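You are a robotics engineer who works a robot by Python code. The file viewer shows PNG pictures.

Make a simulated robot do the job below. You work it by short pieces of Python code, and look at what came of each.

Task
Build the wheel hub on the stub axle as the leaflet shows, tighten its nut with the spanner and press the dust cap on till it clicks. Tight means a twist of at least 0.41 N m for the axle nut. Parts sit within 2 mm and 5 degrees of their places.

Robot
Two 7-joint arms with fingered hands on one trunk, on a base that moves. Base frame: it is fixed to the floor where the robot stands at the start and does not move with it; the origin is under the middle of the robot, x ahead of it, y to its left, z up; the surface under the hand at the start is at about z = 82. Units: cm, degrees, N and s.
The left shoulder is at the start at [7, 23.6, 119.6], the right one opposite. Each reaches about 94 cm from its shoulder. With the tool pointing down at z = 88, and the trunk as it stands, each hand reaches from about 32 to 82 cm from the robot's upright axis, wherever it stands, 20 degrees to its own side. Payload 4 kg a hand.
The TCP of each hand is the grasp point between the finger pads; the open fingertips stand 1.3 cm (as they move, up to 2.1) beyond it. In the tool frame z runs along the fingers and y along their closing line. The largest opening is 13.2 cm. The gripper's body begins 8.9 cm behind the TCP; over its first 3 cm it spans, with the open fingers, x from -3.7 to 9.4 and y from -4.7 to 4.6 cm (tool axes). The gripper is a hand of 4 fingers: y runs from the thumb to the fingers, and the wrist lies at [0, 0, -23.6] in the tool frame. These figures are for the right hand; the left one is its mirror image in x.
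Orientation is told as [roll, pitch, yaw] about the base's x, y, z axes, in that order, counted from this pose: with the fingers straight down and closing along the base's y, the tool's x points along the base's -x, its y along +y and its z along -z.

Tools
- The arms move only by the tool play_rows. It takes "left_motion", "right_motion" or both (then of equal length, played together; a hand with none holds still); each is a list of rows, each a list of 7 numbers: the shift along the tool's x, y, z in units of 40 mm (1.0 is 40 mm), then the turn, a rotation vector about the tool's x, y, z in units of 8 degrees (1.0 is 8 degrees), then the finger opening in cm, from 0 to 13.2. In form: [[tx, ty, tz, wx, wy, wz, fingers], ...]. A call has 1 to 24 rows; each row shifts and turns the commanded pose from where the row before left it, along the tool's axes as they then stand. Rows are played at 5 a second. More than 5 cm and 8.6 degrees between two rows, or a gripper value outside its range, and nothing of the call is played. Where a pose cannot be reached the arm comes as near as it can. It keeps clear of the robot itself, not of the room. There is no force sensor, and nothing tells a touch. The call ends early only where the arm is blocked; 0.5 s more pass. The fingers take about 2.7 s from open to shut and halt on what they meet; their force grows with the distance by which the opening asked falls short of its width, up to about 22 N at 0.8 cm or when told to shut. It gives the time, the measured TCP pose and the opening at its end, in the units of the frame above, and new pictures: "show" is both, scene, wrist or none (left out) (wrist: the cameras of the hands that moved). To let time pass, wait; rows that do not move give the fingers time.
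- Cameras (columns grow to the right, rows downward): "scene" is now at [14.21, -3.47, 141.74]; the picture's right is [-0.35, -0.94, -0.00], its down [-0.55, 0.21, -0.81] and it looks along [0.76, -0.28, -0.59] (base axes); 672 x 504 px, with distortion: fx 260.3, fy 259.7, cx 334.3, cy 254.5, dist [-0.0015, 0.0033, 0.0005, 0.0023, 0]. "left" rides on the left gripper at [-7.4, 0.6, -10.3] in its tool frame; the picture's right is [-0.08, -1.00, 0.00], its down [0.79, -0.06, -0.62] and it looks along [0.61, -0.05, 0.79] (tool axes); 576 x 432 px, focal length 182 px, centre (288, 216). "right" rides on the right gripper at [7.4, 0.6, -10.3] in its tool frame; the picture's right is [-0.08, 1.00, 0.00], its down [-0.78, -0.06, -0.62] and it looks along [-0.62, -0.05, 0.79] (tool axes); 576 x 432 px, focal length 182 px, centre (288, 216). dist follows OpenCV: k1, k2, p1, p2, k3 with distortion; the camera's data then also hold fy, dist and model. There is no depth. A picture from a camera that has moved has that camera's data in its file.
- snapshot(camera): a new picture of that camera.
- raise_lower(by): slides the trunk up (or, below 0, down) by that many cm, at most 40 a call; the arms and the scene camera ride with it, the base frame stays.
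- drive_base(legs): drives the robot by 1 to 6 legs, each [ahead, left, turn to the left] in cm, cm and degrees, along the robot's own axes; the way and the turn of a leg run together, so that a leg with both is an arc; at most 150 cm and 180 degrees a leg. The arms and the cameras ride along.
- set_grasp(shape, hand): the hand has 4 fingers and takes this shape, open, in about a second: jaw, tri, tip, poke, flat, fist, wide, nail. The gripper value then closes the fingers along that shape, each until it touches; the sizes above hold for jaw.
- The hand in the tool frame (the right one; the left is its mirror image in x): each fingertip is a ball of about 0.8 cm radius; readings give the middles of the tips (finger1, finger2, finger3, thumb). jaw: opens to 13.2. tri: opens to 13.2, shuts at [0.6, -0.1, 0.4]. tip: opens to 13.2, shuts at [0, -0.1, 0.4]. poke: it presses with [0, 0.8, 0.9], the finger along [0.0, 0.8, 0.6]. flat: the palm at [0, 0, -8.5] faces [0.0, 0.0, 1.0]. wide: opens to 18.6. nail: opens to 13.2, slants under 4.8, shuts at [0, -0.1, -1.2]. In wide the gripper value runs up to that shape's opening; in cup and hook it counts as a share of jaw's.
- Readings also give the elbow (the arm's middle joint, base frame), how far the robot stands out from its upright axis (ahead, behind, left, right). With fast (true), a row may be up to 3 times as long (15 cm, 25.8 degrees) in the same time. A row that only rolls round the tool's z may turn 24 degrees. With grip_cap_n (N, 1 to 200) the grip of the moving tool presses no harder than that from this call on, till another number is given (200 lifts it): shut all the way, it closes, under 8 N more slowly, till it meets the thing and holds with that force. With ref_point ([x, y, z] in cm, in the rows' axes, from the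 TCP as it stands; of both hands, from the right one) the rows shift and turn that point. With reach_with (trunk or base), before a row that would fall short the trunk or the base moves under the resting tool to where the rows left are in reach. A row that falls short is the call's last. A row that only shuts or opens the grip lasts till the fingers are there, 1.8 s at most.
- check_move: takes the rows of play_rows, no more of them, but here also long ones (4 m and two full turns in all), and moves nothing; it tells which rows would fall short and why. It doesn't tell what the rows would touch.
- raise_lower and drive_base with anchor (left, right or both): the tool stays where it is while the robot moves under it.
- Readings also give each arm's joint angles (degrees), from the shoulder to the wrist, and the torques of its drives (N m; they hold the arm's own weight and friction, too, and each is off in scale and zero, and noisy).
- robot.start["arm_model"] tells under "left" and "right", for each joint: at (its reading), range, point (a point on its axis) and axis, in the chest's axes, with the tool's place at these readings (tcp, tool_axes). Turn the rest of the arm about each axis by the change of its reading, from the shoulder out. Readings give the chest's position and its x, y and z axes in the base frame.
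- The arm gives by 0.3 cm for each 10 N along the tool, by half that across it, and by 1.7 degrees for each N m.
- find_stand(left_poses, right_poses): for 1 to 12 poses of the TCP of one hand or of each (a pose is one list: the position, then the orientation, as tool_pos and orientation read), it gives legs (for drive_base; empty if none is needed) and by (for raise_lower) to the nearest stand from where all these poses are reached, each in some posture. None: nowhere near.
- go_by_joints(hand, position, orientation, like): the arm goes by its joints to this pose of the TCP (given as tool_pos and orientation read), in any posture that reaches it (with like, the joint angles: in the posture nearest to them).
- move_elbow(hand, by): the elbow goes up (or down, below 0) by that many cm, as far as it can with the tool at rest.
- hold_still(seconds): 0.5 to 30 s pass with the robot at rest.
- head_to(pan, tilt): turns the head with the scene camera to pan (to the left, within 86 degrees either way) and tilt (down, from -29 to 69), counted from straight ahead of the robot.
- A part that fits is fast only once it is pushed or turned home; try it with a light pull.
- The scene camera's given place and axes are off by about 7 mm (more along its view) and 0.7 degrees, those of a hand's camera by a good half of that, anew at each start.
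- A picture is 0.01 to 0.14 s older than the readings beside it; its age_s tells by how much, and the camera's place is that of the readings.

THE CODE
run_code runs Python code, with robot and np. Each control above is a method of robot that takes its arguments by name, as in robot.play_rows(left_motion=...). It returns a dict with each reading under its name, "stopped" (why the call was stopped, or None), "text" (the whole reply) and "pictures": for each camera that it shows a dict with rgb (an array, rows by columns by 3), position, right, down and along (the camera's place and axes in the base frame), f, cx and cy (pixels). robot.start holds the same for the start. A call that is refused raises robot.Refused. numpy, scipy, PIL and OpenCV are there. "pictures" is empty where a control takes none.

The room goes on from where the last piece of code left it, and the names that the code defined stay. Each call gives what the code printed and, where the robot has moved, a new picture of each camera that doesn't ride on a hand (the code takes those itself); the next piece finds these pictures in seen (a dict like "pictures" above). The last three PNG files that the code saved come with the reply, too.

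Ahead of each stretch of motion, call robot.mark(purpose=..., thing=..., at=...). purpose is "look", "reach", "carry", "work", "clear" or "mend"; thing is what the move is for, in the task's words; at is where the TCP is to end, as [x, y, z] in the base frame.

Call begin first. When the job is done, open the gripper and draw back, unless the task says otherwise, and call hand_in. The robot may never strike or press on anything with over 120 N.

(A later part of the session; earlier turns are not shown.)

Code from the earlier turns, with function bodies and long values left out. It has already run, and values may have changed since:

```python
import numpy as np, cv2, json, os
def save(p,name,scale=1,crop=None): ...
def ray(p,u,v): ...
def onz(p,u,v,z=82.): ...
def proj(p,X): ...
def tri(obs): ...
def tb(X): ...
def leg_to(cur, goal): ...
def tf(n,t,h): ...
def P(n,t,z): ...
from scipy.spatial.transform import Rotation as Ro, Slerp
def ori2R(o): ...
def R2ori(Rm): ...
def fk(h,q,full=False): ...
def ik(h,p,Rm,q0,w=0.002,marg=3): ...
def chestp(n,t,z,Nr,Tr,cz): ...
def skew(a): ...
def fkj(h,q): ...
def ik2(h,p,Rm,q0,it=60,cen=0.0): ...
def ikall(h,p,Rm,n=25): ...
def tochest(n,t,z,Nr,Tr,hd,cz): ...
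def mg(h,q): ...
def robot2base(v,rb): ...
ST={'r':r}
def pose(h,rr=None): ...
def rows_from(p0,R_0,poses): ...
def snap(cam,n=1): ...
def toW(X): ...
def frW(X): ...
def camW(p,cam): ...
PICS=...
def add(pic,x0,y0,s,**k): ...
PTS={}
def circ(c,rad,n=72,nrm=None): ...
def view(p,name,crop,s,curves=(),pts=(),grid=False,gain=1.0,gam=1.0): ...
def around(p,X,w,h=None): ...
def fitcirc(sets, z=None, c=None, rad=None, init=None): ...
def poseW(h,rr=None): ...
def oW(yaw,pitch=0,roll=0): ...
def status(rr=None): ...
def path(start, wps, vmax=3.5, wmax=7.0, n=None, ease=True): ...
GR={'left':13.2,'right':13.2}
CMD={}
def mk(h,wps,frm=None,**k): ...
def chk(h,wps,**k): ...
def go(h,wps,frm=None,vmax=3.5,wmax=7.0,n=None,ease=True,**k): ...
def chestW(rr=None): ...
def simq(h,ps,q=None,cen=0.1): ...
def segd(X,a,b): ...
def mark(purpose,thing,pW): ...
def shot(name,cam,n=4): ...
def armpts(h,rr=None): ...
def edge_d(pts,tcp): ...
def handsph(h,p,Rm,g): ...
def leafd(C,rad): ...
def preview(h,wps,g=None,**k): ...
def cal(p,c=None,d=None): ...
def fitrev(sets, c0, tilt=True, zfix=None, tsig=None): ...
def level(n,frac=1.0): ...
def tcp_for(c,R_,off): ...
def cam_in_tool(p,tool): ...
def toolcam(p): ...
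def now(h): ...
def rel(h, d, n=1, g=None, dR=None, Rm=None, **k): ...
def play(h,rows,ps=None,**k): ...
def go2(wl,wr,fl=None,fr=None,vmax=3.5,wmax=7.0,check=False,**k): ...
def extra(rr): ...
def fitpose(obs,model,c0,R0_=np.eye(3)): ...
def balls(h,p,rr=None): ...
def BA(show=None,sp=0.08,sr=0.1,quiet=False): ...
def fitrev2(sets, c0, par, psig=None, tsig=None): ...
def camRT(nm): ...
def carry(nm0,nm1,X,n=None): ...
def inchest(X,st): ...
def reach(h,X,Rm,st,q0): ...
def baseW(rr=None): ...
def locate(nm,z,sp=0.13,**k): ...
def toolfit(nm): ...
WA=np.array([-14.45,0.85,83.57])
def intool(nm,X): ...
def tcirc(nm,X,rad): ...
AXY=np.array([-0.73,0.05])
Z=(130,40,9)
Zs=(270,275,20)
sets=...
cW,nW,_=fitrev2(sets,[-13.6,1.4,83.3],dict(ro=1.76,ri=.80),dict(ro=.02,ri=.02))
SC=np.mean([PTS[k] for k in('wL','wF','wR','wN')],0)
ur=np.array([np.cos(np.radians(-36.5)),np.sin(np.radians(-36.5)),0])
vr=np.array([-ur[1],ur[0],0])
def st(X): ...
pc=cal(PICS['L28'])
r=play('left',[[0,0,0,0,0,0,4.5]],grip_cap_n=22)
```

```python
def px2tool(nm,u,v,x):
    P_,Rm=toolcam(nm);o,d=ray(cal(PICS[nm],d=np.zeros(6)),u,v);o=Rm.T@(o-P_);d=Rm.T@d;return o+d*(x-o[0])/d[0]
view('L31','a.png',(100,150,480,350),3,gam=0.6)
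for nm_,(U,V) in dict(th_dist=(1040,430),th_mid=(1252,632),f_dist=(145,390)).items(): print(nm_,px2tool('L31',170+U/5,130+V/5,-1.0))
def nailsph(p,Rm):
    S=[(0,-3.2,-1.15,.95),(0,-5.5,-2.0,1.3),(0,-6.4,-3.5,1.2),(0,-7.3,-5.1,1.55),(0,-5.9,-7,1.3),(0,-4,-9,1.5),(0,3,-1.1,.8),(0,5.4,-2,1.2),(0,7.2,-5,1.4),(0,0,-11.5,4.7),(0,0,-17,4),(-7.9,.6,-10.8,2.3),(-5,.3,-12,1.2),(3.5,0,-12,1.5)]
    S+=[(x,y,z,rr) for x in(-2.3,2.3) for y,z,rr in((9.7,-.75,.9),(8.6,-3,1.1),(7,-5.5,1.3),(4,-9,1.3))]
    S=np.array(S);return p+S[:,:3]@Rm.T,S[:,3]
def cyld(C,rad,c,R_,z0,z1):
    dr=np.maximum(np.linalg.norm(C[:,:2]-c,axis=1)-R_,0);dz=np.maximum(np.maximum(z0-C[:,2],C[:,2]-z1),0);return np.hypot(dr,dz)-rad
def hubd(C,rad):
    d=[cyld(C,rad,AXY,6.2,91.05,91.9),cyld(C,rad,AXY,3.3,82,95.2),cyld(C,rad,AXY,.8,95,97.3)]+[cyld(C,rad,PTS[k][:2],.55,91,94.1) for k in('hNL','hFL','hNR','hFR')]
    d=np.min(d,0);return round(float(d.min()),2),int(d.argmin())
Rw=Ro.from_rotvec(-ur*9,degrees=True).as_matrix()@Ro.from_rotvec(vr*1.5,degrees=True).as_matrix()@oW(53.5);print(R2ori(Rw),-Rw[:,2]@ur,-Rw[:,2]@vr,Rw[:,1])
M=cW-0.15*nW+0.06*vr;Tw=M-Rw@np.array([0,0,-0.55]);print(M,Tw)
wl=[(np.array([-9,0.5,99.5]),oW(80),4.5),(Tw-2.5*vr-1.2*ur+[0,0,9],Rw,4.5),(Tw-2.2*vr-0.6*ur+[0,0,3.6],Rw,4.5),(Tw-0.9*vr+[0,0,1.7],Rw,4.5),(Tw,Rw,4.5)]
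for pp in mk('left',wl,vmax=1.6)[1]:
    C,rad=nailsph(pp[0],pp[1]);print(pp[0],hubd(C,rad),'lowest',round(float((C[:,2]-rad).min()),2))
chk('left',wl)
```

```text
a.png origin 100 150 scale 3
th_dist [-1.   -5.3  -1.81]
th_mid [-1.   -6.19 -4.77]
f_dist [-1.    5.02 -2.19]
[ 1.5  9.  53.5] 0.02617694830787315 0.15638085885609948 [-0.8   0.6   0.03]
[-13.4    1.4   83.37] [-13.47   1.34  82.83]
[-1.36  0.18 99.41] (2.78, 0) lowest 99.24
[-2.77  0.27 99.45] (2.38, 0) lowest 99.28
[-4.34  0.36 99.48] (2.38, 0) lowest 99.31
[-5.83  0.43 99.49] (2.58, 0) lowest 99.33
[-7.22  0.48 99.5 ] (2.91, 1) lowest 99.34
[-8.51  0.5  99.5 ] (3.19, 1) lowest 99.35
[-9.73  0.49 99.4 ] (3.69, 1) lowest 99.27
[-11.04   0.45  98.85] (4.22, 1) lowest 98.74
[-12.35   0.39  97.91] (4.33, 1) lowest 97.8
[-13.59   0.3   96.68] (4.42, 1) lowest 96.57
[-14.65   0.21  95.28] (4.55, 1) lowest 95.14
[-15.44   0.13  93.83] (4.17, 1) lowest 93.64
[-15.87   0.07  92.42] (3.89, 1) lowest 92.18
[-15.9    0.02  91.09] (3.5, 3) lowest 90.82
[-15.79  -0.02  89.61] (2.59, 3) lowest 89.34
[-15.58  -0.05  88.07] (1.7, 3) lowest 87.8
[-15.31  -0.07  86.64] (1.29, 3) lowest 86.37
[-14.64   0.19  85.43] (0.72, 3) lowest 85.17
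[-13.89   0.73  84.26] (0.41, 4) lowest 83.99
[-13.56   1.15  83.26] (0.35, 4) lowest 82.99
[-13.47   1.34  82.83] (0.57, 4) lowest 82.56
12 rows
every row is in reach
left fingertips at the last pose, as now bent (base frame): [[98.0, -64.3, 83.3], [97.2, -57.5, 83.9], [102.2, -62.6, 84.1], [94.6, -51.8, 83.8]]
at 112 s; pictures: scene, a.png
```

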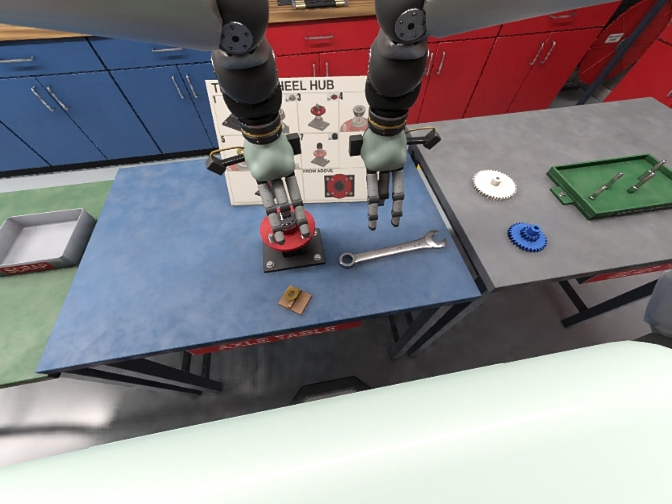

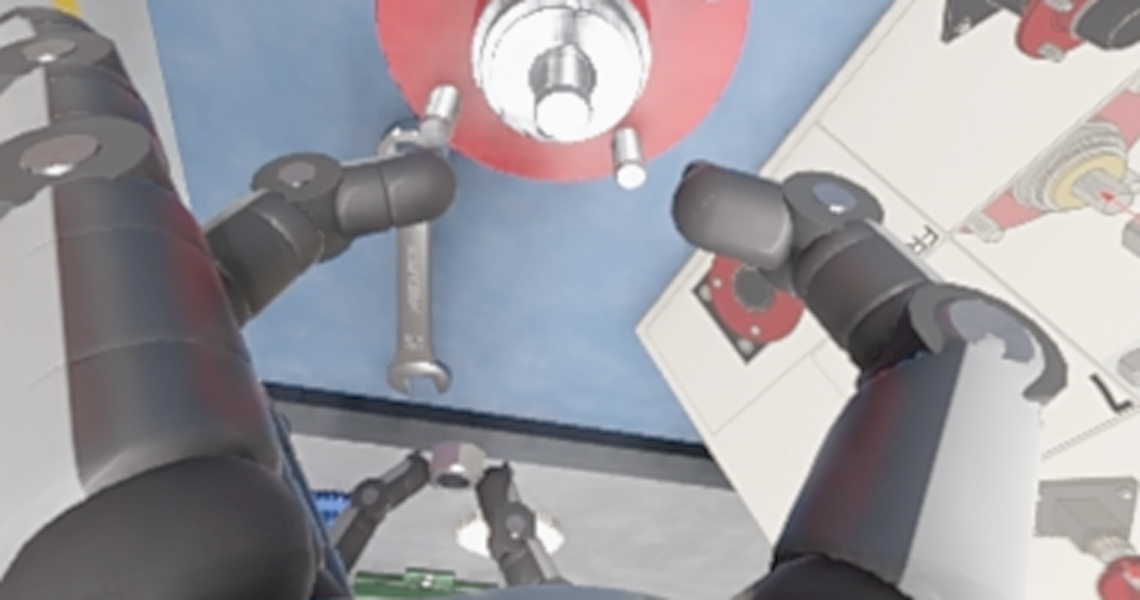

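```python
Rw=Ro.from_rotvec(-ur*12,degrees=True).as_matrix()@Ro.from_rotvec(vr*1.5,degrees=True).as_matrix()@oW(53.5)
Tw=M-Rw@np.array([0,0,-0.55])
wl=[(np.array([-9,0.5,99.0]),oW(80),4.5),(Tw-2.0*vr-1.0*ur+[0,0,9],Rw,4.5),(Tw-1.4*vr-0.4*ur+[0,0,3.8],Rw,4.5),(Tw-0.3*vr+[0,0,1.7],Rw,4.5)]
mark('mend','washer',Tw)
r=go('left',wl,vmax=2.6);status();print(r['left_fingertips'],CMD['left'][0])
shot('L32','left');shot('s32','scene')
view('L32','a.png',(200,110,380,270),6,balls('left','L32')+[circ(cW,1.75,nrm=nW)],pts=[PTS[k] for k in('wL','wF','wR','wN')],gam=0.8)
view('s32','b.png',(230,200,360,340),7,gam=0.8)
```

```text
left [-13.8    1.03  84.37] [ 1.6 11.7 53.4] gap 4.33 q [110.4, 20.7, -122.7, 121.2, -49.6, 11.1, -29.7] elbow [-12.77  30.22 129.28]
right [ -0.91 -19.09  98.7 ] [-0.4 -0.1 89.7] gap 1.91 q [125.9, 30.5, -119.5, 109.0, -70.6, 25.1, -14.4] elbow [-18.53 -42.14 136.54]
base [-51.93  -3.37] 0.2 chest z 119.34 t 114.9 stopped None
[[-2.33, 9.52, -0.62], [0.07, 3.09, -1.1], [2.31, 10.07, -1.05], [0.0, -3.22, -1.16]] [-13.66   1.08  84.53]
a.png origin 200 110 scale 6
b.png origin 230 200 scale 7
at 115 s; pictures: scene, a.png, b.png
```

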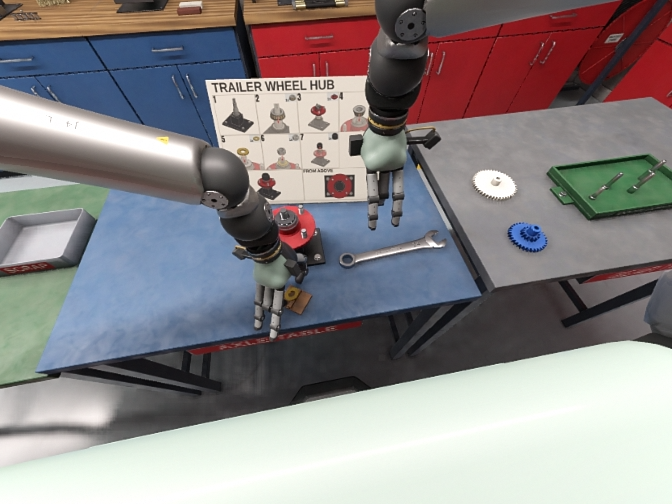

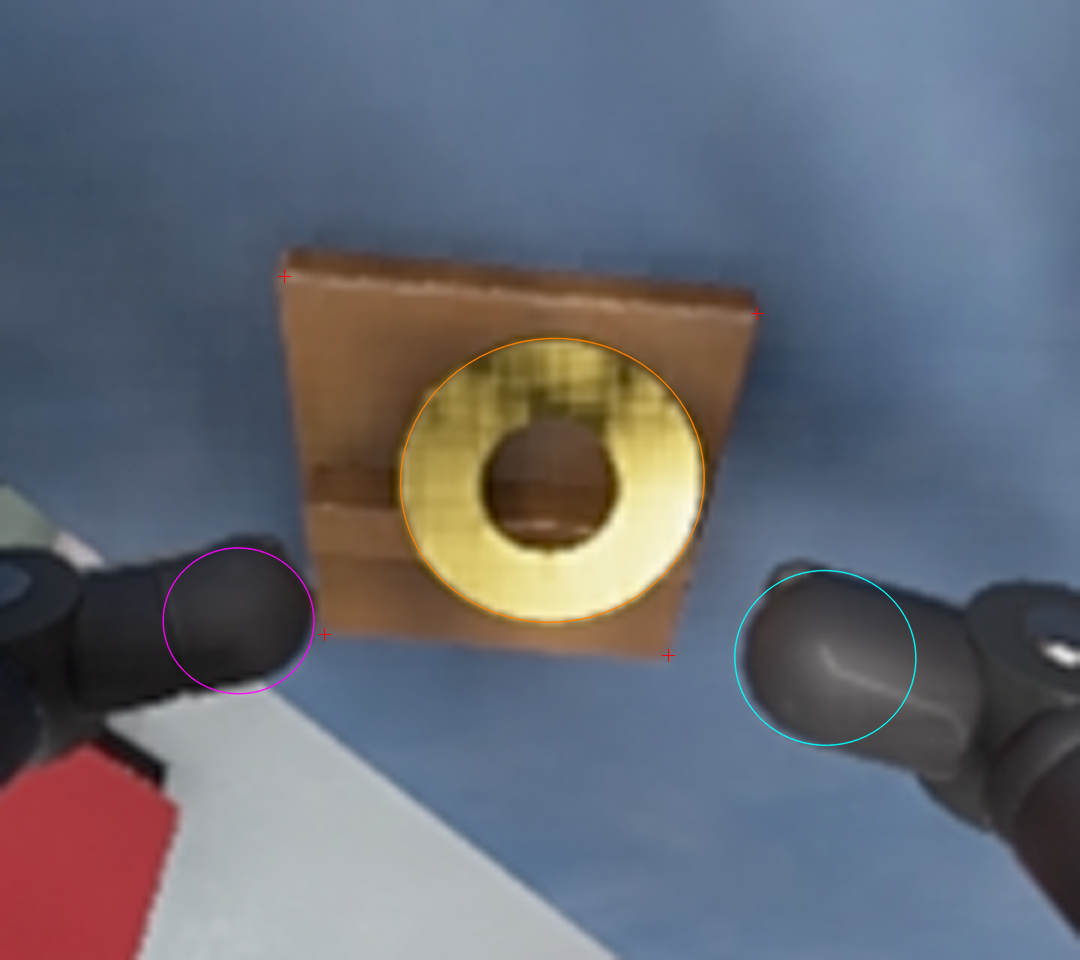

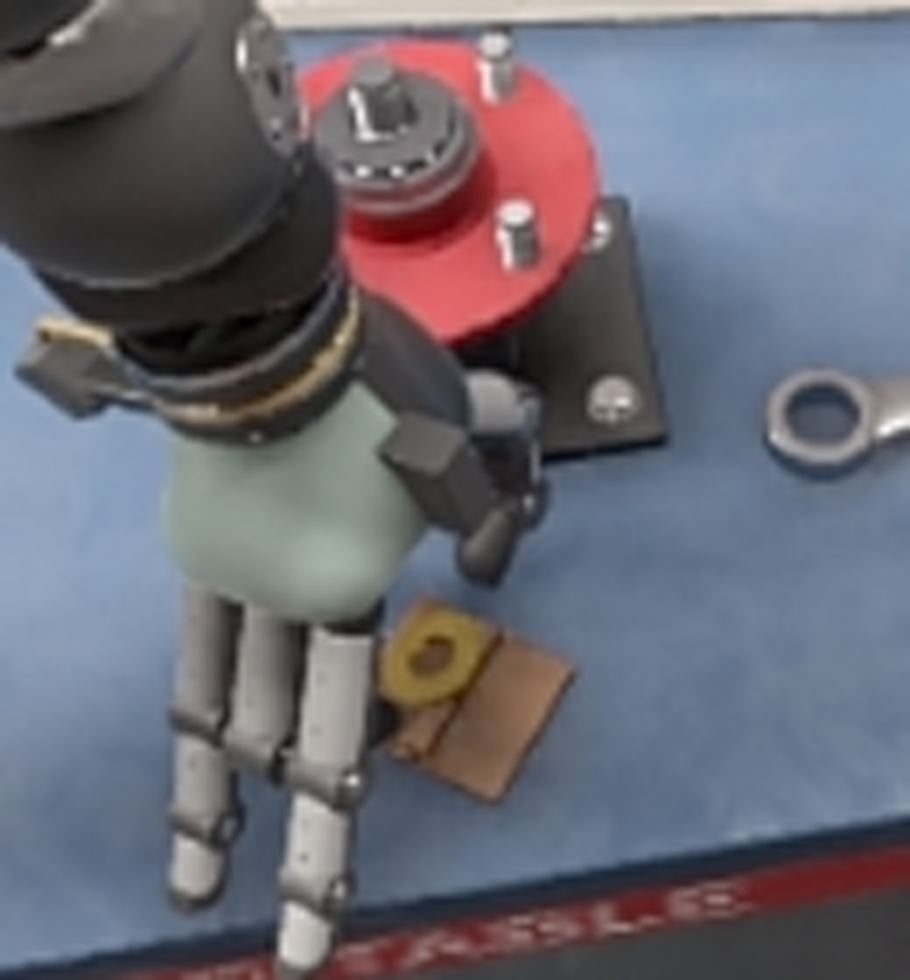

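```python
Z=(200,110,6)
locate('L32',Z,wL=(278,274),wF=(758,316),wR=(670,660),wN=(322,633))
sets2=sets[:2]+[('L32',Z,0,'ro',[(403,480),(440,388),(553,339),(660,382),(704,480),(662,577),(550,624),(443,580)]),('L32',Z,0,'ri',[(481,486),(502,438),(552,418),(601,438),(621,486),(600,533),(550,553),(500,533)])]+sets[2:]
cW,nW,_=fitrev2(sets2,cW,dict(ro=1.75,ri=.80),dict(ro=.01,ri=.01))
print(st(cW),np.degrees([nW@ur,nW@vr]))
P_,Rm=toolfit('L32');M=cW-0.15*nW+0.05*vr;print(P_,toolcam('L32')[0],poseW('left')[0],'M in tool',Rm.T@(M-P_),'normal in tool',Rm.T@nW)
```

```text
L32 dp [ 0.03 -0.03  0.12 -0.01 -0.02 -0.06] res {'wL': 0.4, 'wF': 0.5, 'wR': 0.5, 'wN': 0.6}
centre [-13.4    1.39  83.48] tilt [14.46 16.03] {'ro': 1.742, 'ri': 0.806} rms px 0.3 sd [0.01 0.01 0.02] [1.49 1.44]
[0.52 1.05 0.89] [ 1.96 20.1 ]
[-13.98   0.9   84.16] [-13.95   0.97  84.27] [-13.8    1.03  84.37] M in tool [-0.89 -0.19  0.65] normal in tool [-0.15 -0.   -0.99]
at 115 s; pictures: none, as the robot has not moved
```

```python
d=np.array([-0.89,-0.16,1.22])/4
r=play('left',[[d[0]*.55,d[1]*.6,d[2]*.35,0,0,0,4.5],[d[0]*.35,d[1]*.4,d[2]*.4,0,0,0,4.5],[d[0]*.1,0,d[2]*.25,0,0,0,4.5]]);status();print(r['left_fingertips'],r['left_joint torques'])
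shot('L33','left')
view('L33','a.png',(210,140,370,280),7,balls('left','L33')+[tcirc('L33',[0,0,-.7],1.75)],gam=0.7)
```

```text
left [-13.29   1.63  83.03] [ 1.7 11.7 53.4] gap 4.33 q [109.0, 21.0, -124.0, 119.9, -49.1, 10.2, -31.7] elbow [-12.77  30.48 128.61]
right [ -0.9  -19.1   98.69] [-0.4 -0.1 89.7] gap 1.91 q [125.9, 30.4, -119.5, 109.0, -70.6, 25.1, -14.5] elbow [-18.53 -42.14 136.54]
base [-51.93  -3.37] 0.2 chest z 119.34 t 115.9 stopped None
[[-2.33, 9.52, -0.62], [0.07, 3.09, -1.1], [2.31, 10.07, -1.05], [0.0, -3.22, -1.16]] [17.89, 0.18, 6.87, -0.42, 0.34, 0.14, -0.04]
a.png origin 210 140 scale 7
at 116 s; pictures: scene, a.png
```

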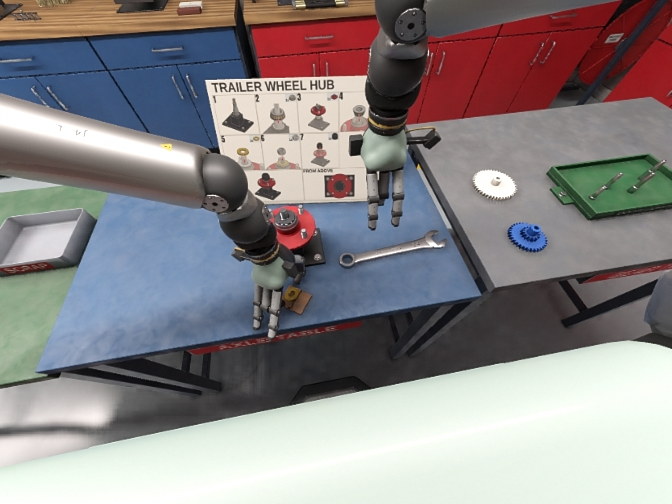

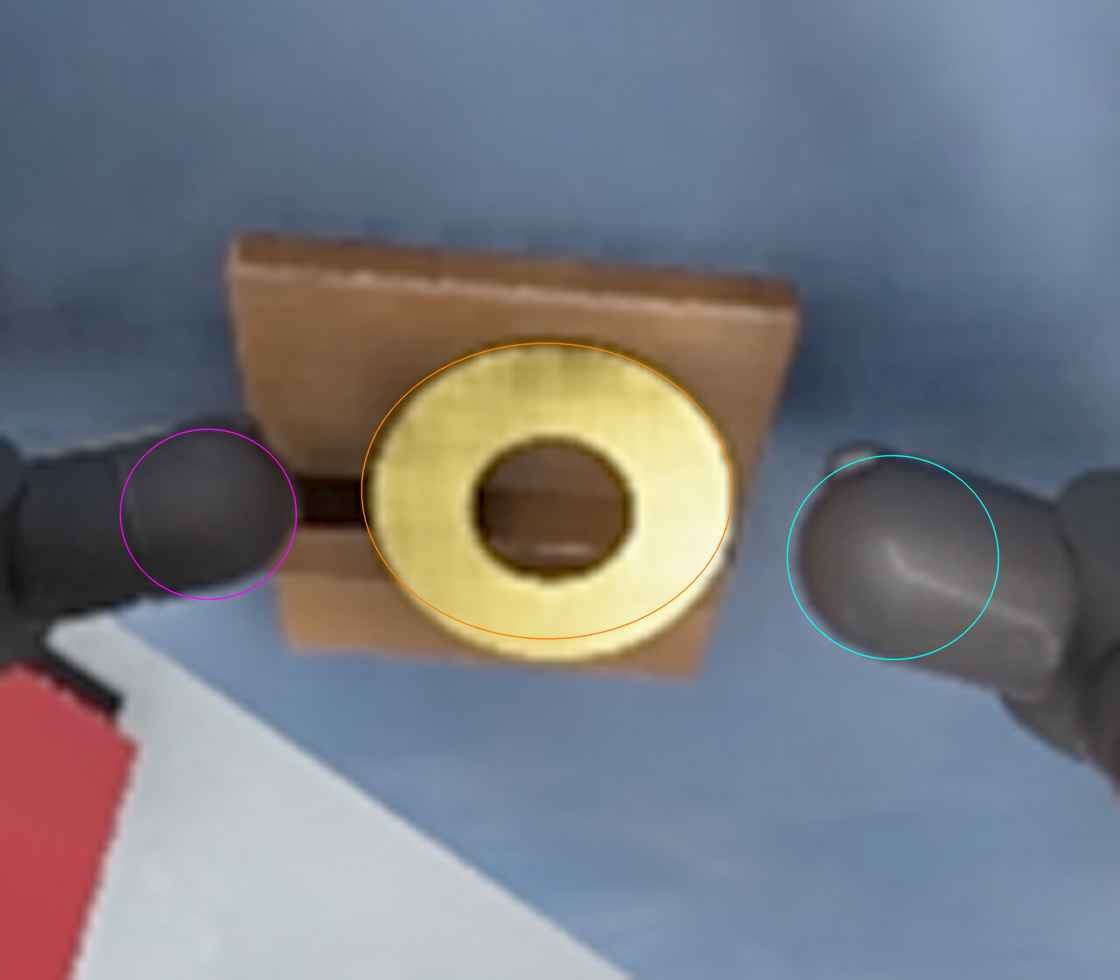

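```python
Z=(210,140,7)
locate('L33',Z,wL=(227,267),wF=(800,317),wR=(698,680),wN=(290,648))
P_,Rm=toolfit('L33');print(P_,toolcam('L33')[0],poseW('left')[0],'M in tool',Rm.T@(cW-0.15*nW-P_))
c,n,_=fitrev2([('L33',Z,0,'ro',[(372,500),(420,392),(552,344),(682,390),(733,500),(682,612),(552,661),(420,612)]),('L33',Z,0,'ri',[(471,508),(495,457),(553,435),(611,457),(636,508),(611,560),(552,582),(495,560)])],cW,dict(ro=1.745,ri=.805))
print(Rm.T@(c-0.15*n-P_),Rm.T@n)
for nm_,X in dict(f_nail=[0,2.65,-.22],t_nail=[0,-2.75,-.2]).items(): print(nm_,st(P_+Rm@np.array(X)))
```

```text
L33 dp [-0.08 -0.02  0.07 -0.01 -0.05 -0.09] res {'wL': 0.6, 'wF': 0.7, 'wR': 0.5, 'wN': 0.8}
[-13.47   1.48  82.86] [-13.37   1.46  82.91] [-13.29   1.63  83.03] M in tool [ 0.18 -0.09 -0.46]
centre [-13.46   1.34  83.42] tilt [14.72 16.75] {'ro': 1.745, 'ri': 0.805} rms px 0.16 sd [0.04 0.06 0.07] [1.75 1.77]
[ 0.24 -0.08 -0.38] [-0.17  0.   -0.99]
f_nail [-2.23  1.15  0.56]
t_nail [3.16 1.11 0.38]
at 116 s; pictures: none, as the robot has not moved
```

```python
r=play('left',[[0.13/4,-0.05/4,0.16/4,0,0,0,4.2],[0,0,0,0,0,0,0],[0,0,0,0,0,0,0]],grip_cap_n=5);status();print(r['left_fingertips'],r['left_joint torques'])
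shot('L34','left')
view('L34','a.png',(210,140,370,280),7,balls('left','L34')+[tcirc('L34',[0,0,-.7],1.75)],gam=0.7)
```

```text
left [-13.34   1.52  82.98] [ 1.6 11.7 53.4] gap 2.6 q [108.8, 20.8, -123.8, 120.0, -49.1, 9.9, -31.3] elbow [-12.81  30.23 128.56]
right [ -0.91 -19.09  98.69] [-0.4 -0.1 89.7] gap 1.91 q [125.9, 30.4, -119.5, 109.0, -70.6, 25.1, -14.5] elbow [-18.53 -42.14 136.54]
base [-51.93  -3.37] 0.2 chest z 119.34 t 117.8 stopped None
[[-2.29, 9.21, -0.34], [-0.02, 1.96, -1.1], [2.36, 9.3, -0.27], [-0.01, -2.39, -1.24]] [17.67, -0.2, 6.7, -0.1, 0.22, 0.26, -0.03]
a.png origin 210 140 scale 7
at 118 s; pictures: scene, a.png
```

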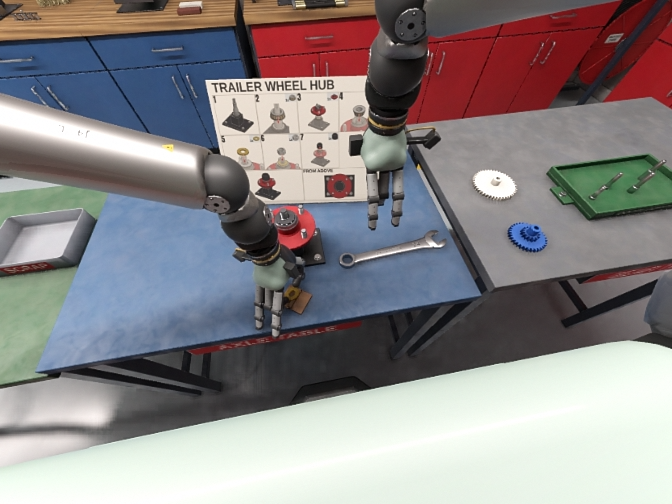

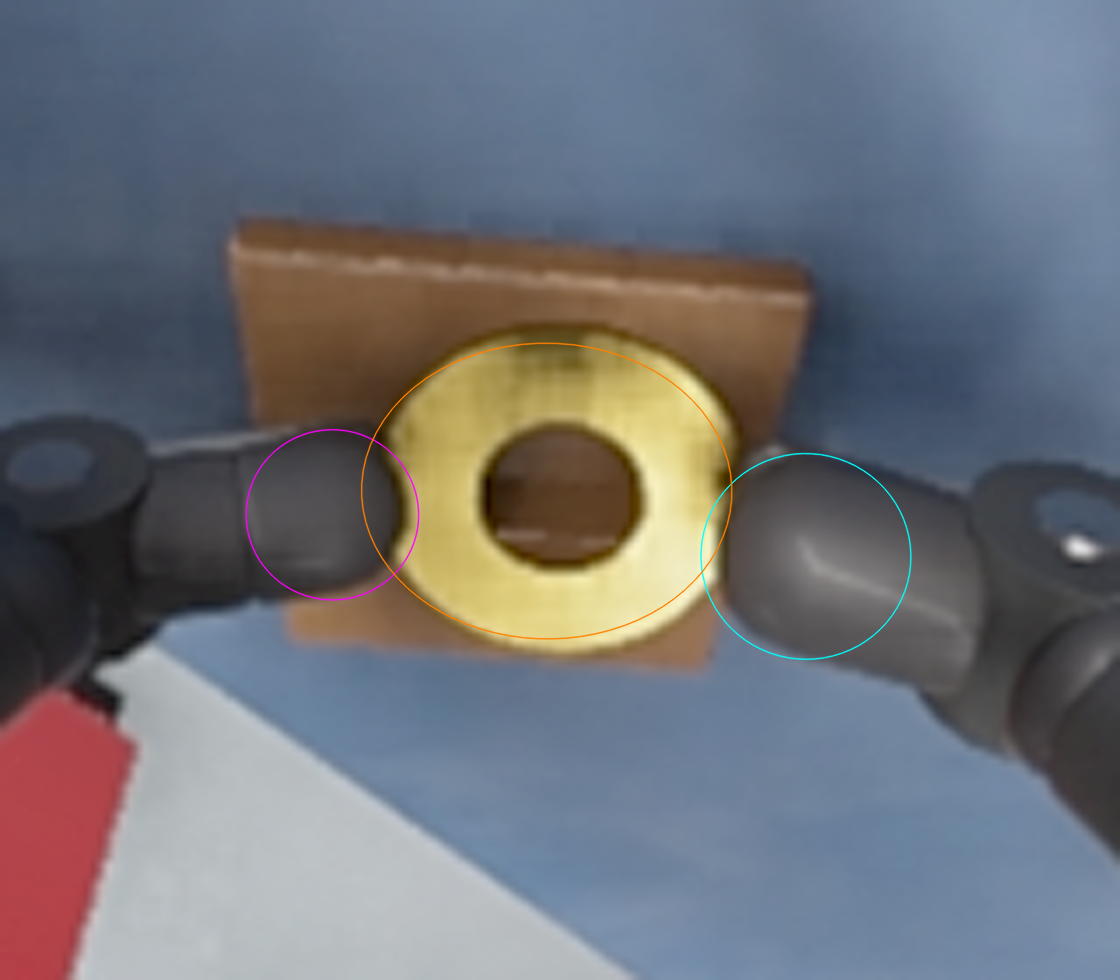

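```python
mark('carry','washer',[-0.7,0,98])
r=play('left',rel('left',[0,0,0.6],1)+rel('left',-0.5*vr+[0,0,1.5],2));status();print(r['left_fingertips'])
shot('L35','left')
view('L35','a.png',(210,140,370,280),7,balls('left','L35')+[tcirc('L35',[0,0,-.7],1.75)],gam=0.7)
```

```text
left [-13.69   0.95  85.03] [ 1.6 11.7 53.4] gap 2.54 q [110.8, 20.9, -121.8, 121.2, -50.4, 12.0, -29.5] elbow [-13.03  30.27 129.83]
right [ -0.9 -19.1  98.7] [-0.4 -0.1 89.7] gap 1.91 q [125.9, 30.4, -119.5, 109.0, -70.6, 25.1, -14.5] elbow [-18.53 -42.14 136.54]
base [-51.93  -3.37] 0.2 chest z 119.34 t 119.3 stopped None
[[-2.24, 9.12, -0.35], [0.01, 1.95, -1.03], [2.3, 9.01, -0.24], [-0.01, -2.39, -1.24]]
a.png origin 210 140 scale 7
at 119 s; pictures: scene, a.png
```

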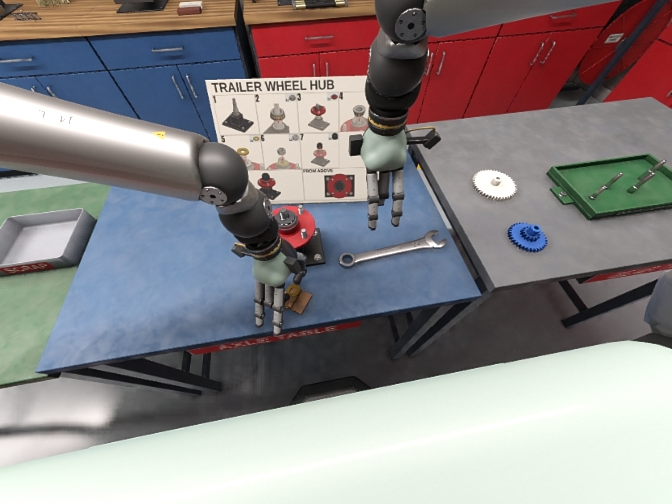

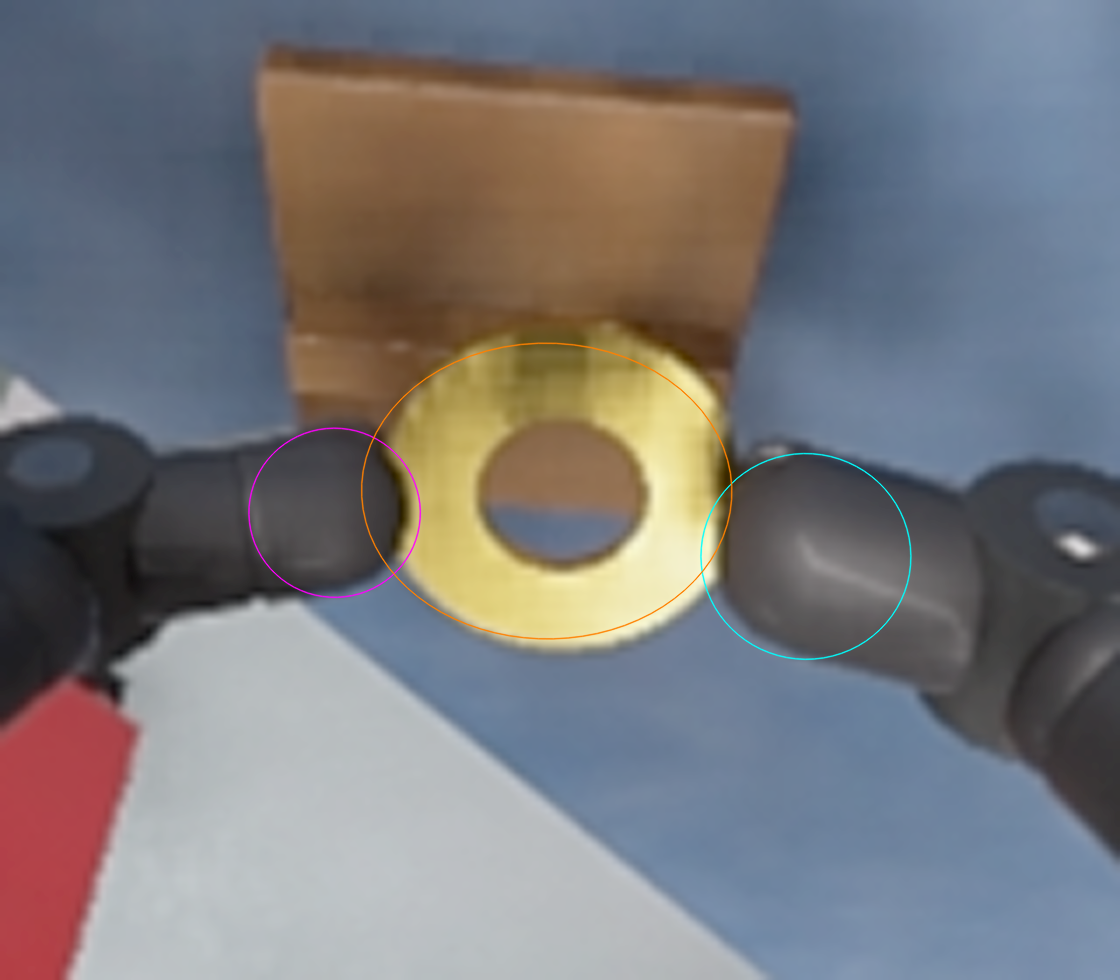

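```python
Z=(210,140,7)
c,n,_=fitrev2([('L35',Z,0,'ro',[(430,372),(490,332),(560,321),(630,332),(700,378),(690,605),(630,641),(560,652),(490,638),(430,600)]),('L35',Z,0,'ri',[(477,494),(502,440),(562,418),(622,440),(648,494),(623,547),(562,570),(502,547)])],cW+[0,0,2],dict(ro=1.745,ri=.805))
P_,Rm=toolcam('L35');offW=Rm.T@(c-P_);ninW=Rm.T@n;print(offW,ninW)
R1=oW(95);R1=level(R1@ninW,1.0)@R1;print(R2ori(R1))
p,Rm=poseW('left')
wl=[(p-0.9*vr+[0,0,3.5],Rm,0),(np.array([-13.5,0.3,94.5]),oW(66,6),0),(np.array([-7,0.2,98.8]),oW(84,-3),0),(tcp_for(np.r_[AXY,98.75],R1,offW),R1,0)]
print(min(hubd(*nailsph(pp[0],pp[1])) for pp in mk('left',wl,vmax=2.2)[1][:-3]));chk('left',wl,vmax=2.2)
r=go('left',wl,vmax=2.2);status();print(r['left_fingertips'])
shot('L36','left');shot('R36','right')
view('L36','a.png',(210,100,370,260),7,[circ(PTS['top'],.71)],gam=1.0)
view('R36','b.png',(250,265,350,340),12,[circ(PTS['top'],.71)],gam=0.8)
```

```text
centre [-13.55   0.93  85.49] tilt [14.46 19.85] {'ro': 1.745, 'ri': 0.805} rms px 0.1 sd [0.06 0.09 0.1 ] [1.91 2.24]
[-0.02 -0.15 -0.59] [-0.2   0.03 -0.98]
[  1.89 -11.46  94.81]
(-0.44, 3)
13 rows
every row is in reach
left fingertips at the last pose, as now bent (base frame): [[92.9, -53.1, 99.1], [87.3, -48.1, 99.1], [94.6, -49.0, 98.1], [83.3, -46.4, 99.2]]
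left [-0.94  0.43 98.05] [  2.2 -11.4  94.8] gap 2.53 q [124.7, 0.4, -121.2, 90.6, -72.6, 36.5, -3.3] elbow [-15.37  18.05 137.94]
right [ -0.89 -19.14  98.69] [-0.4 -0.2 89.7] gap 1.91 q [125.9, 30.5, -119.5, 109.1, -70.6, 25.0, -14.4] elbow [-18.53 -42.14 136.54]
base [-51.93  -3.37] 0.2 chest z 119.36 t 123.1 stopped None
[[-2.24, 9.12, -0.35], [0.01, 1.95, -1.03], [2.3, 9.01, -0.24], [-0.01, -2.39, -1.24]]
a.png origin 210 100 scale 7
b.png origin 250 265 scale 12
at 123 s; pictures: scene, a.png, b.png
```

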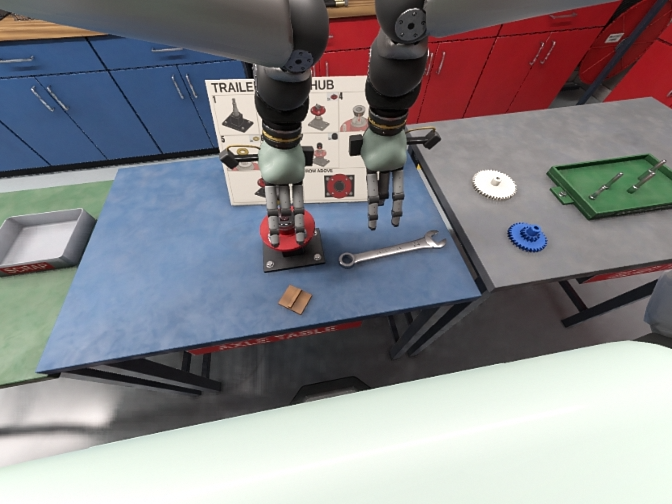

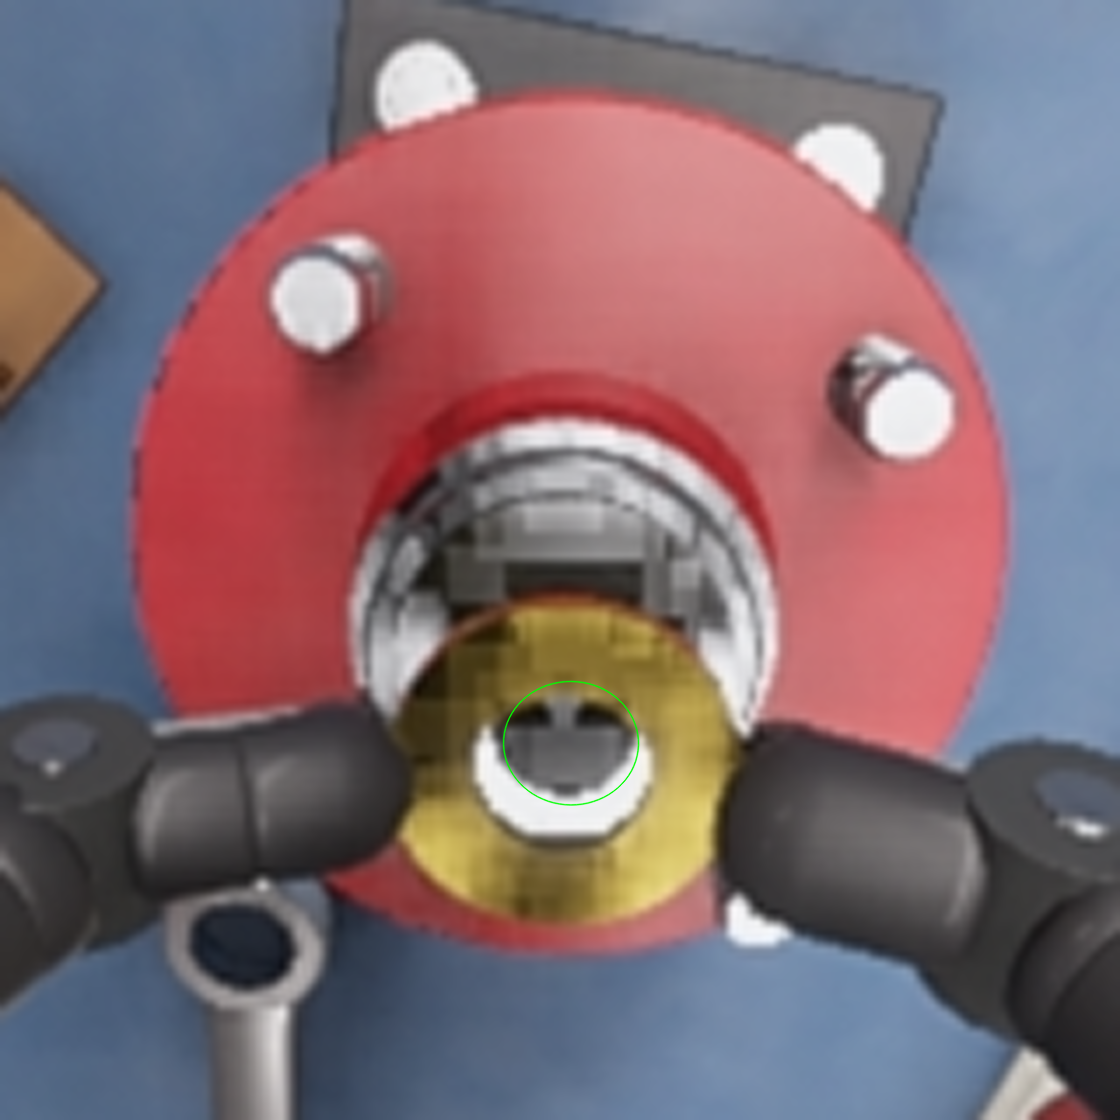

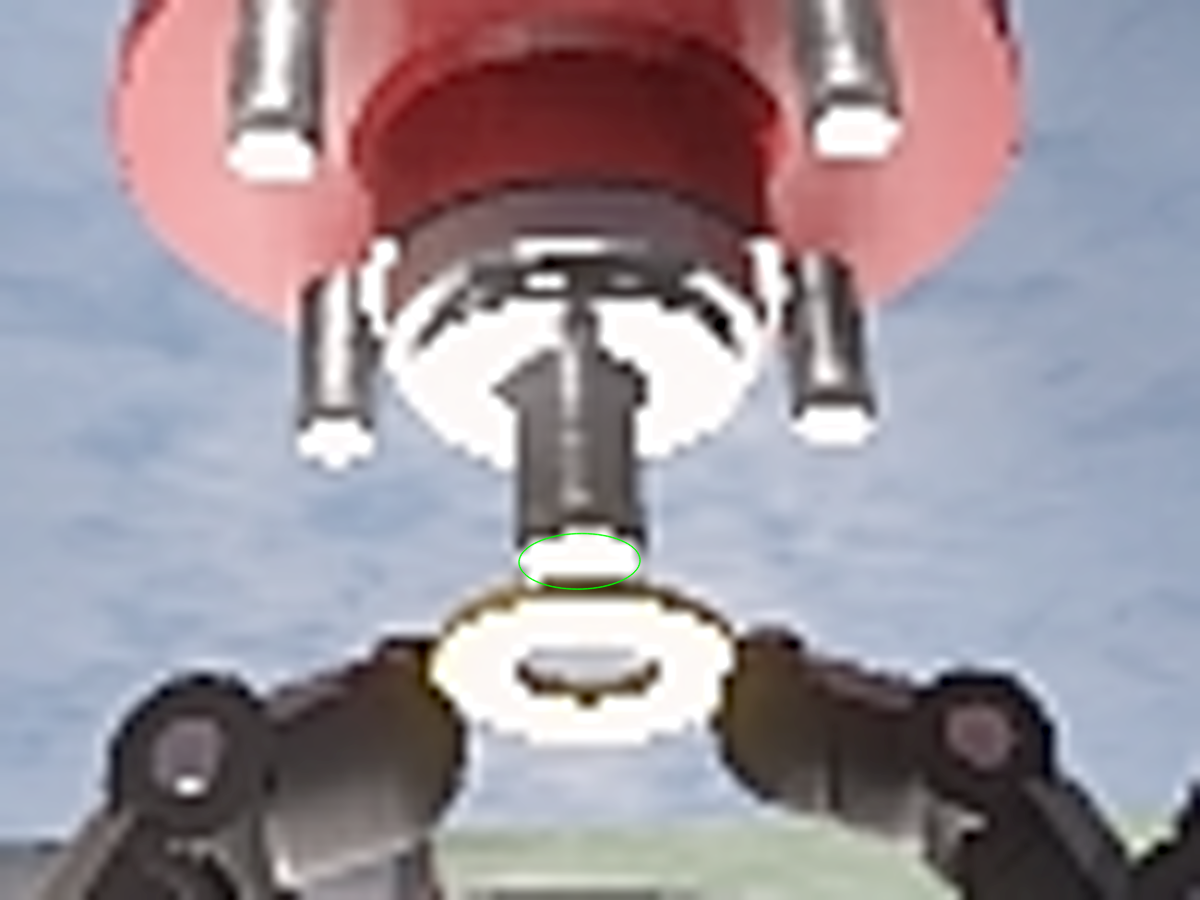

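```python
Z=(210,100,7);Z2=(250,265,12)
locate('L36',Z,hNL=(316,302),hFL=(908,415),pFL=(944,99),wF=(105,286),ring=(243,944))
locate('R36',Z2,hFR=(272,156),hNR=(857,129),hFL=(336,440),hNL=(832,425),top=(580,561))
sets=[('L36',Z,0,'ro',[(410,700),(470,632),(565,605),(660,632),(722,700),(715,850),(650,905),(563,925),(470,900),(410,840)]),('L36',Z,0,'ri',[(472,770),(500,717),(563,692),(628,717),(654,772),(628,828),(563,850),(498,828)]),
('R36',Z2,0,'ro',[(432,660),(480,610),(585,592),(690,612),(735,660),(690,720),(590,745),(490,725)]),('R36',Z2,0,'ri',[(515,668),(545,692),(587,700),(630,692),(660,668),(587,645)])]
c,n,_=fitrev2(sets,[-.7,.1,98.6],dict(ro=1.745,ri=.805),dict(ro=.02,ri=.02))
pc=cal(PICS['L36']);print('tip far edge',onz(pc,210+570/7,100+793/7,97.27),PTS['top'])
view('L36','a.png',(255,175,330,245),14,[circ(PTS['top'],.71),circ(PTS['top']-[0,0,.12],.8),circ(c,.805,nrm=n),circ(c,1.745,nrm=n)],gam=0.8)
```

```text
L36 dp [ 0.13  0.08  0.06  0.12 -0.14  0.02] res {'hNL': 0.3, 'hFL': 0.4, 'pFL': 0.4, 'wF': 0.9, 'ring': 0.5}
R36 dp [-0.03  0.04  0.02 -0.01 -0.01 -0.01] res {'hFR': 0.1, 'hNR': 0.5, 'hFL': 0.2, 'hNL': 0.3, 'top': 0.3}
centre [-0.71  0.18 98.42] tilt [ 1.01 -2.38] {'ro': 1.712, 'ri': 0.849} rms px 0.43 sd [0.01 0.01 0.01] [0.95 0.63]
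tip far edge [-0.54 -0.55 97.27] [-0.73  0.05 97.27]
a.png origin 255 175 scale 14
at 123 s; pictures: a.png
```

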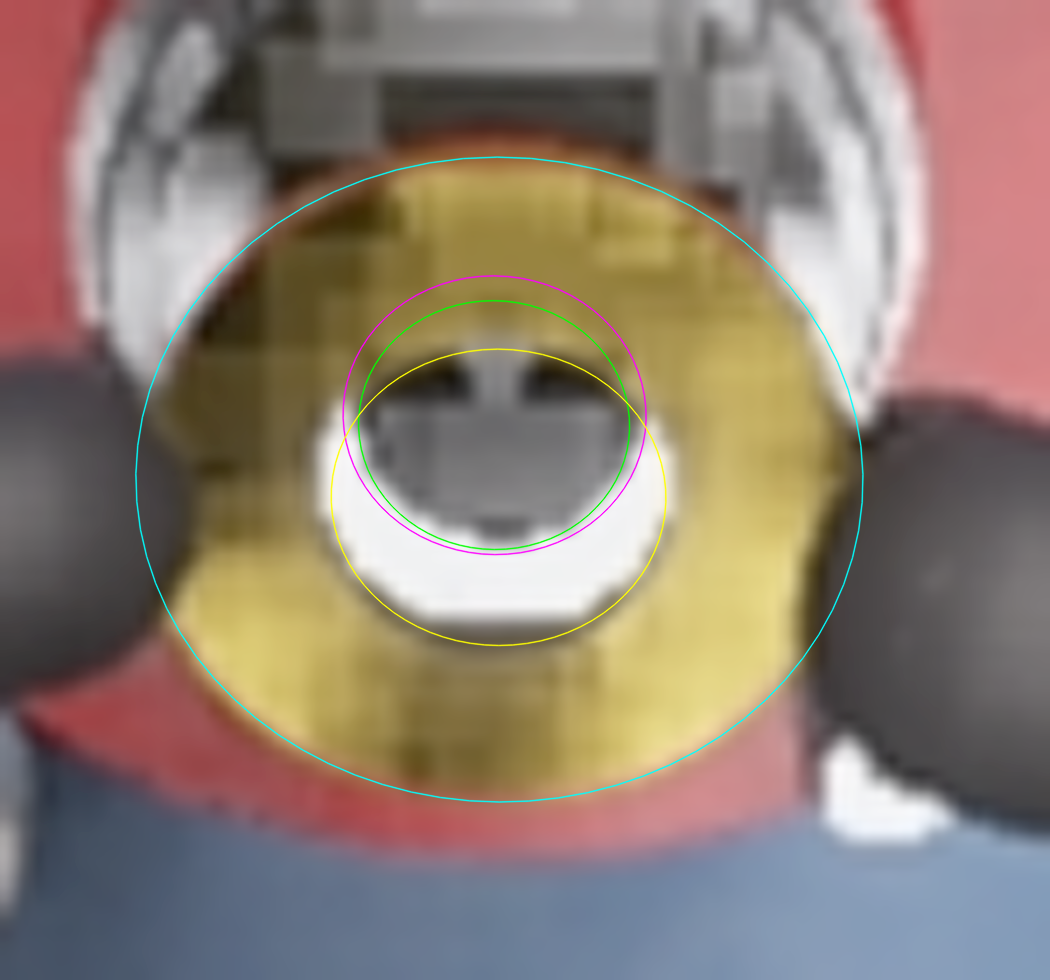

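```python
r=play('left',rel('left',[-0.01,-0.11,-0.45],1)+rel('left',[0,0,-0.9],4));status();print(r['left_fingertips'],r['left_joint torques'])
shot('L37','left');shot('R37','right')
view('L37','a.png',(255,175,330,245),14,gam=0.8)
view('R37','b.png',(250,265,350,340),12,gam=0.8)
```

```text
left [-0.84  0.08 96.71] [  2.2 -11.4  94.8] gap 2.53 q [123.2, -0.1, -121.5, 90.2, -72.0, 35.4, -2.7] elbow [-14.63  17.47 137.21]
right [ -0.91 -19.14  98.7 ] [-0.4 -0.2 89.7] gap 1.91 q [125.9, 30.5, -119.5, 109.1, -70.6, 25.0, -14.4] elbow [-18.53 -42.14 136.54]
base [-51.93  -3.37] 0.2 chest z 119.36 t 124.4 stopped None
[[-2.24, 9.12, -0.35], [0.01, 1.95, -1.03], [2.3, 9.01, -0.24], [-0.01, -2.39, -1.24]] [19.88, 3.48, 5.35, -4.22, -0.19, -0.13, -0.07]
a.png origin 255 175 scale 14
b.png origin 250 265 scale 12
at 124 s; pictures: scene, a.png, b.png
```

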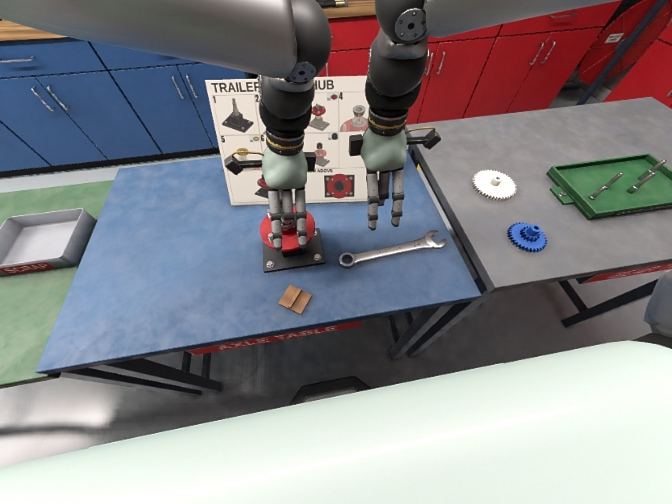

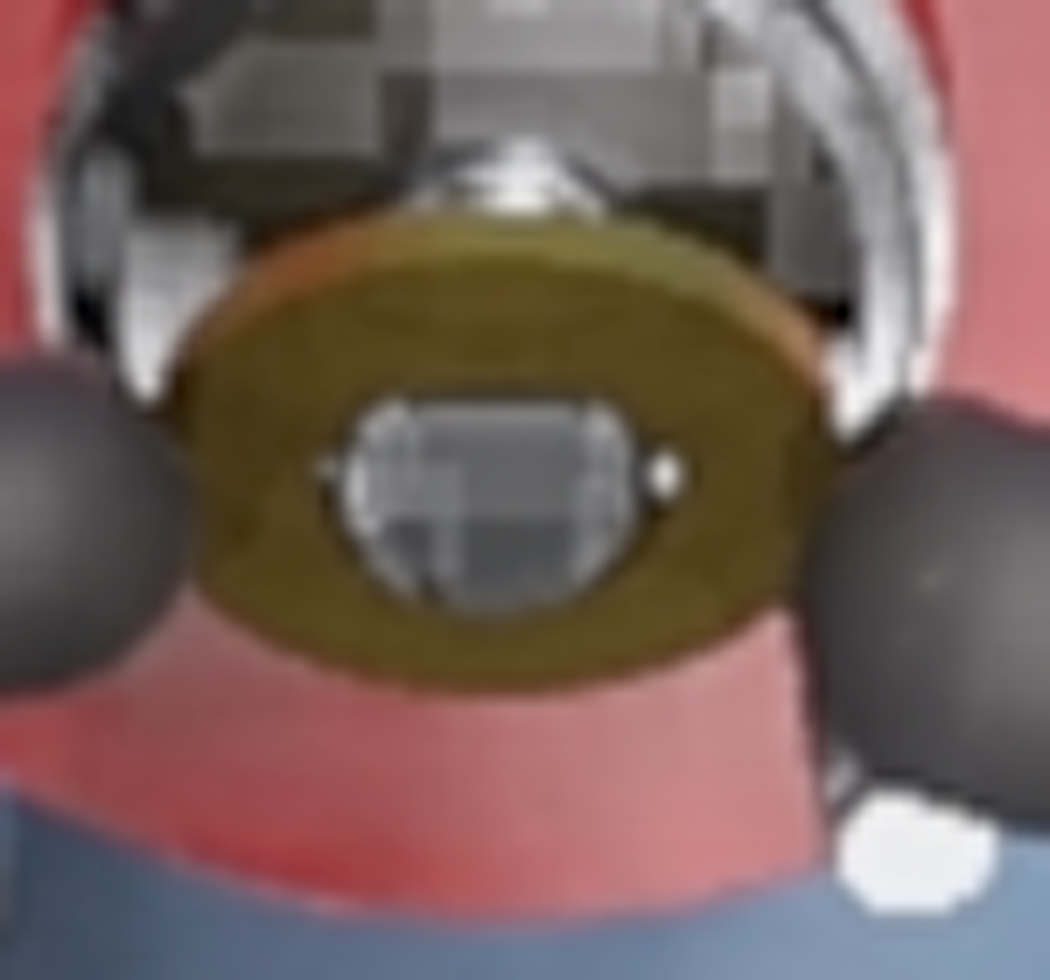

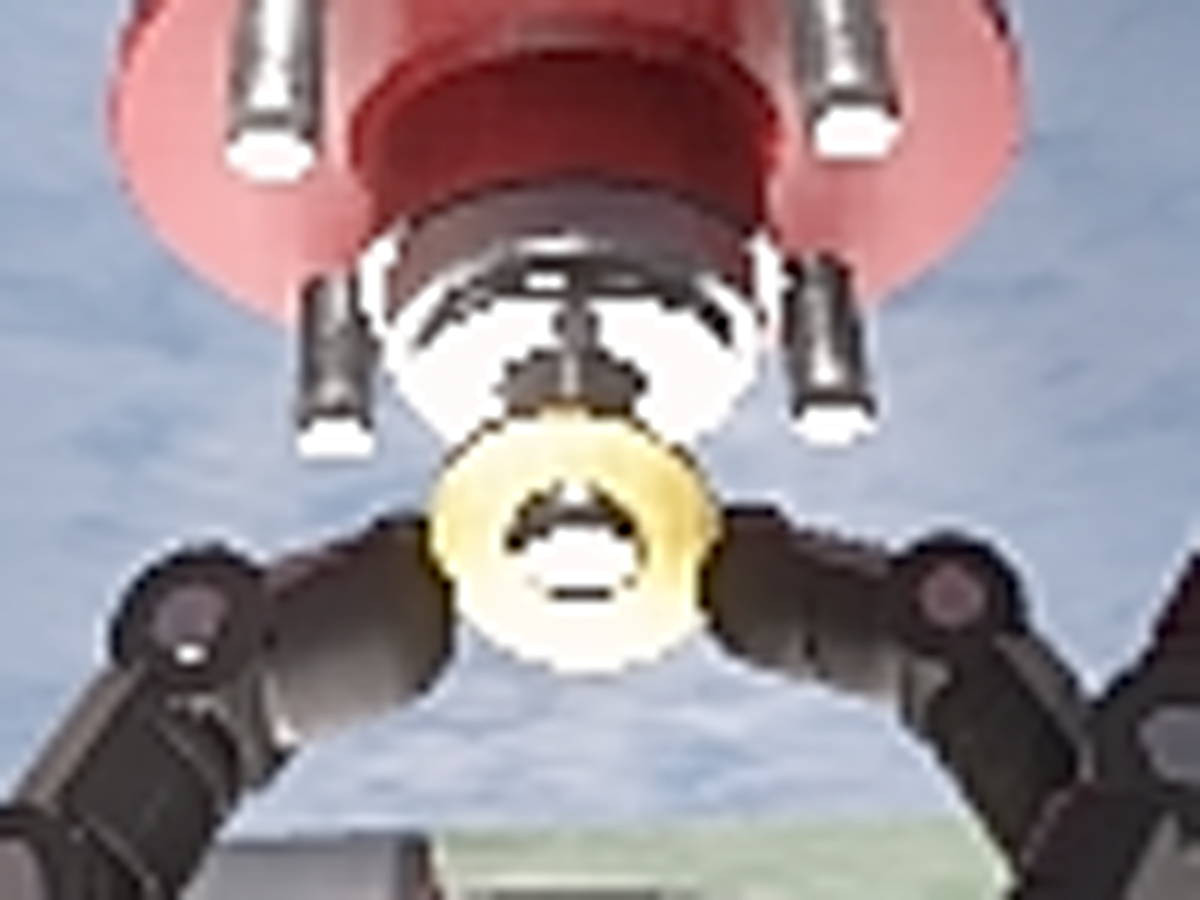

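```python
view('L37','a.png',(210,100,370,260),7,gam=0.6)
view('R37','b.png',(280,292,318,325),28,gam=3.0)
```

```text
a.png origin 210 100 scale 7
b.png origin 280 292 scale 28
at 124 s; pictures: a.png, b.png
```

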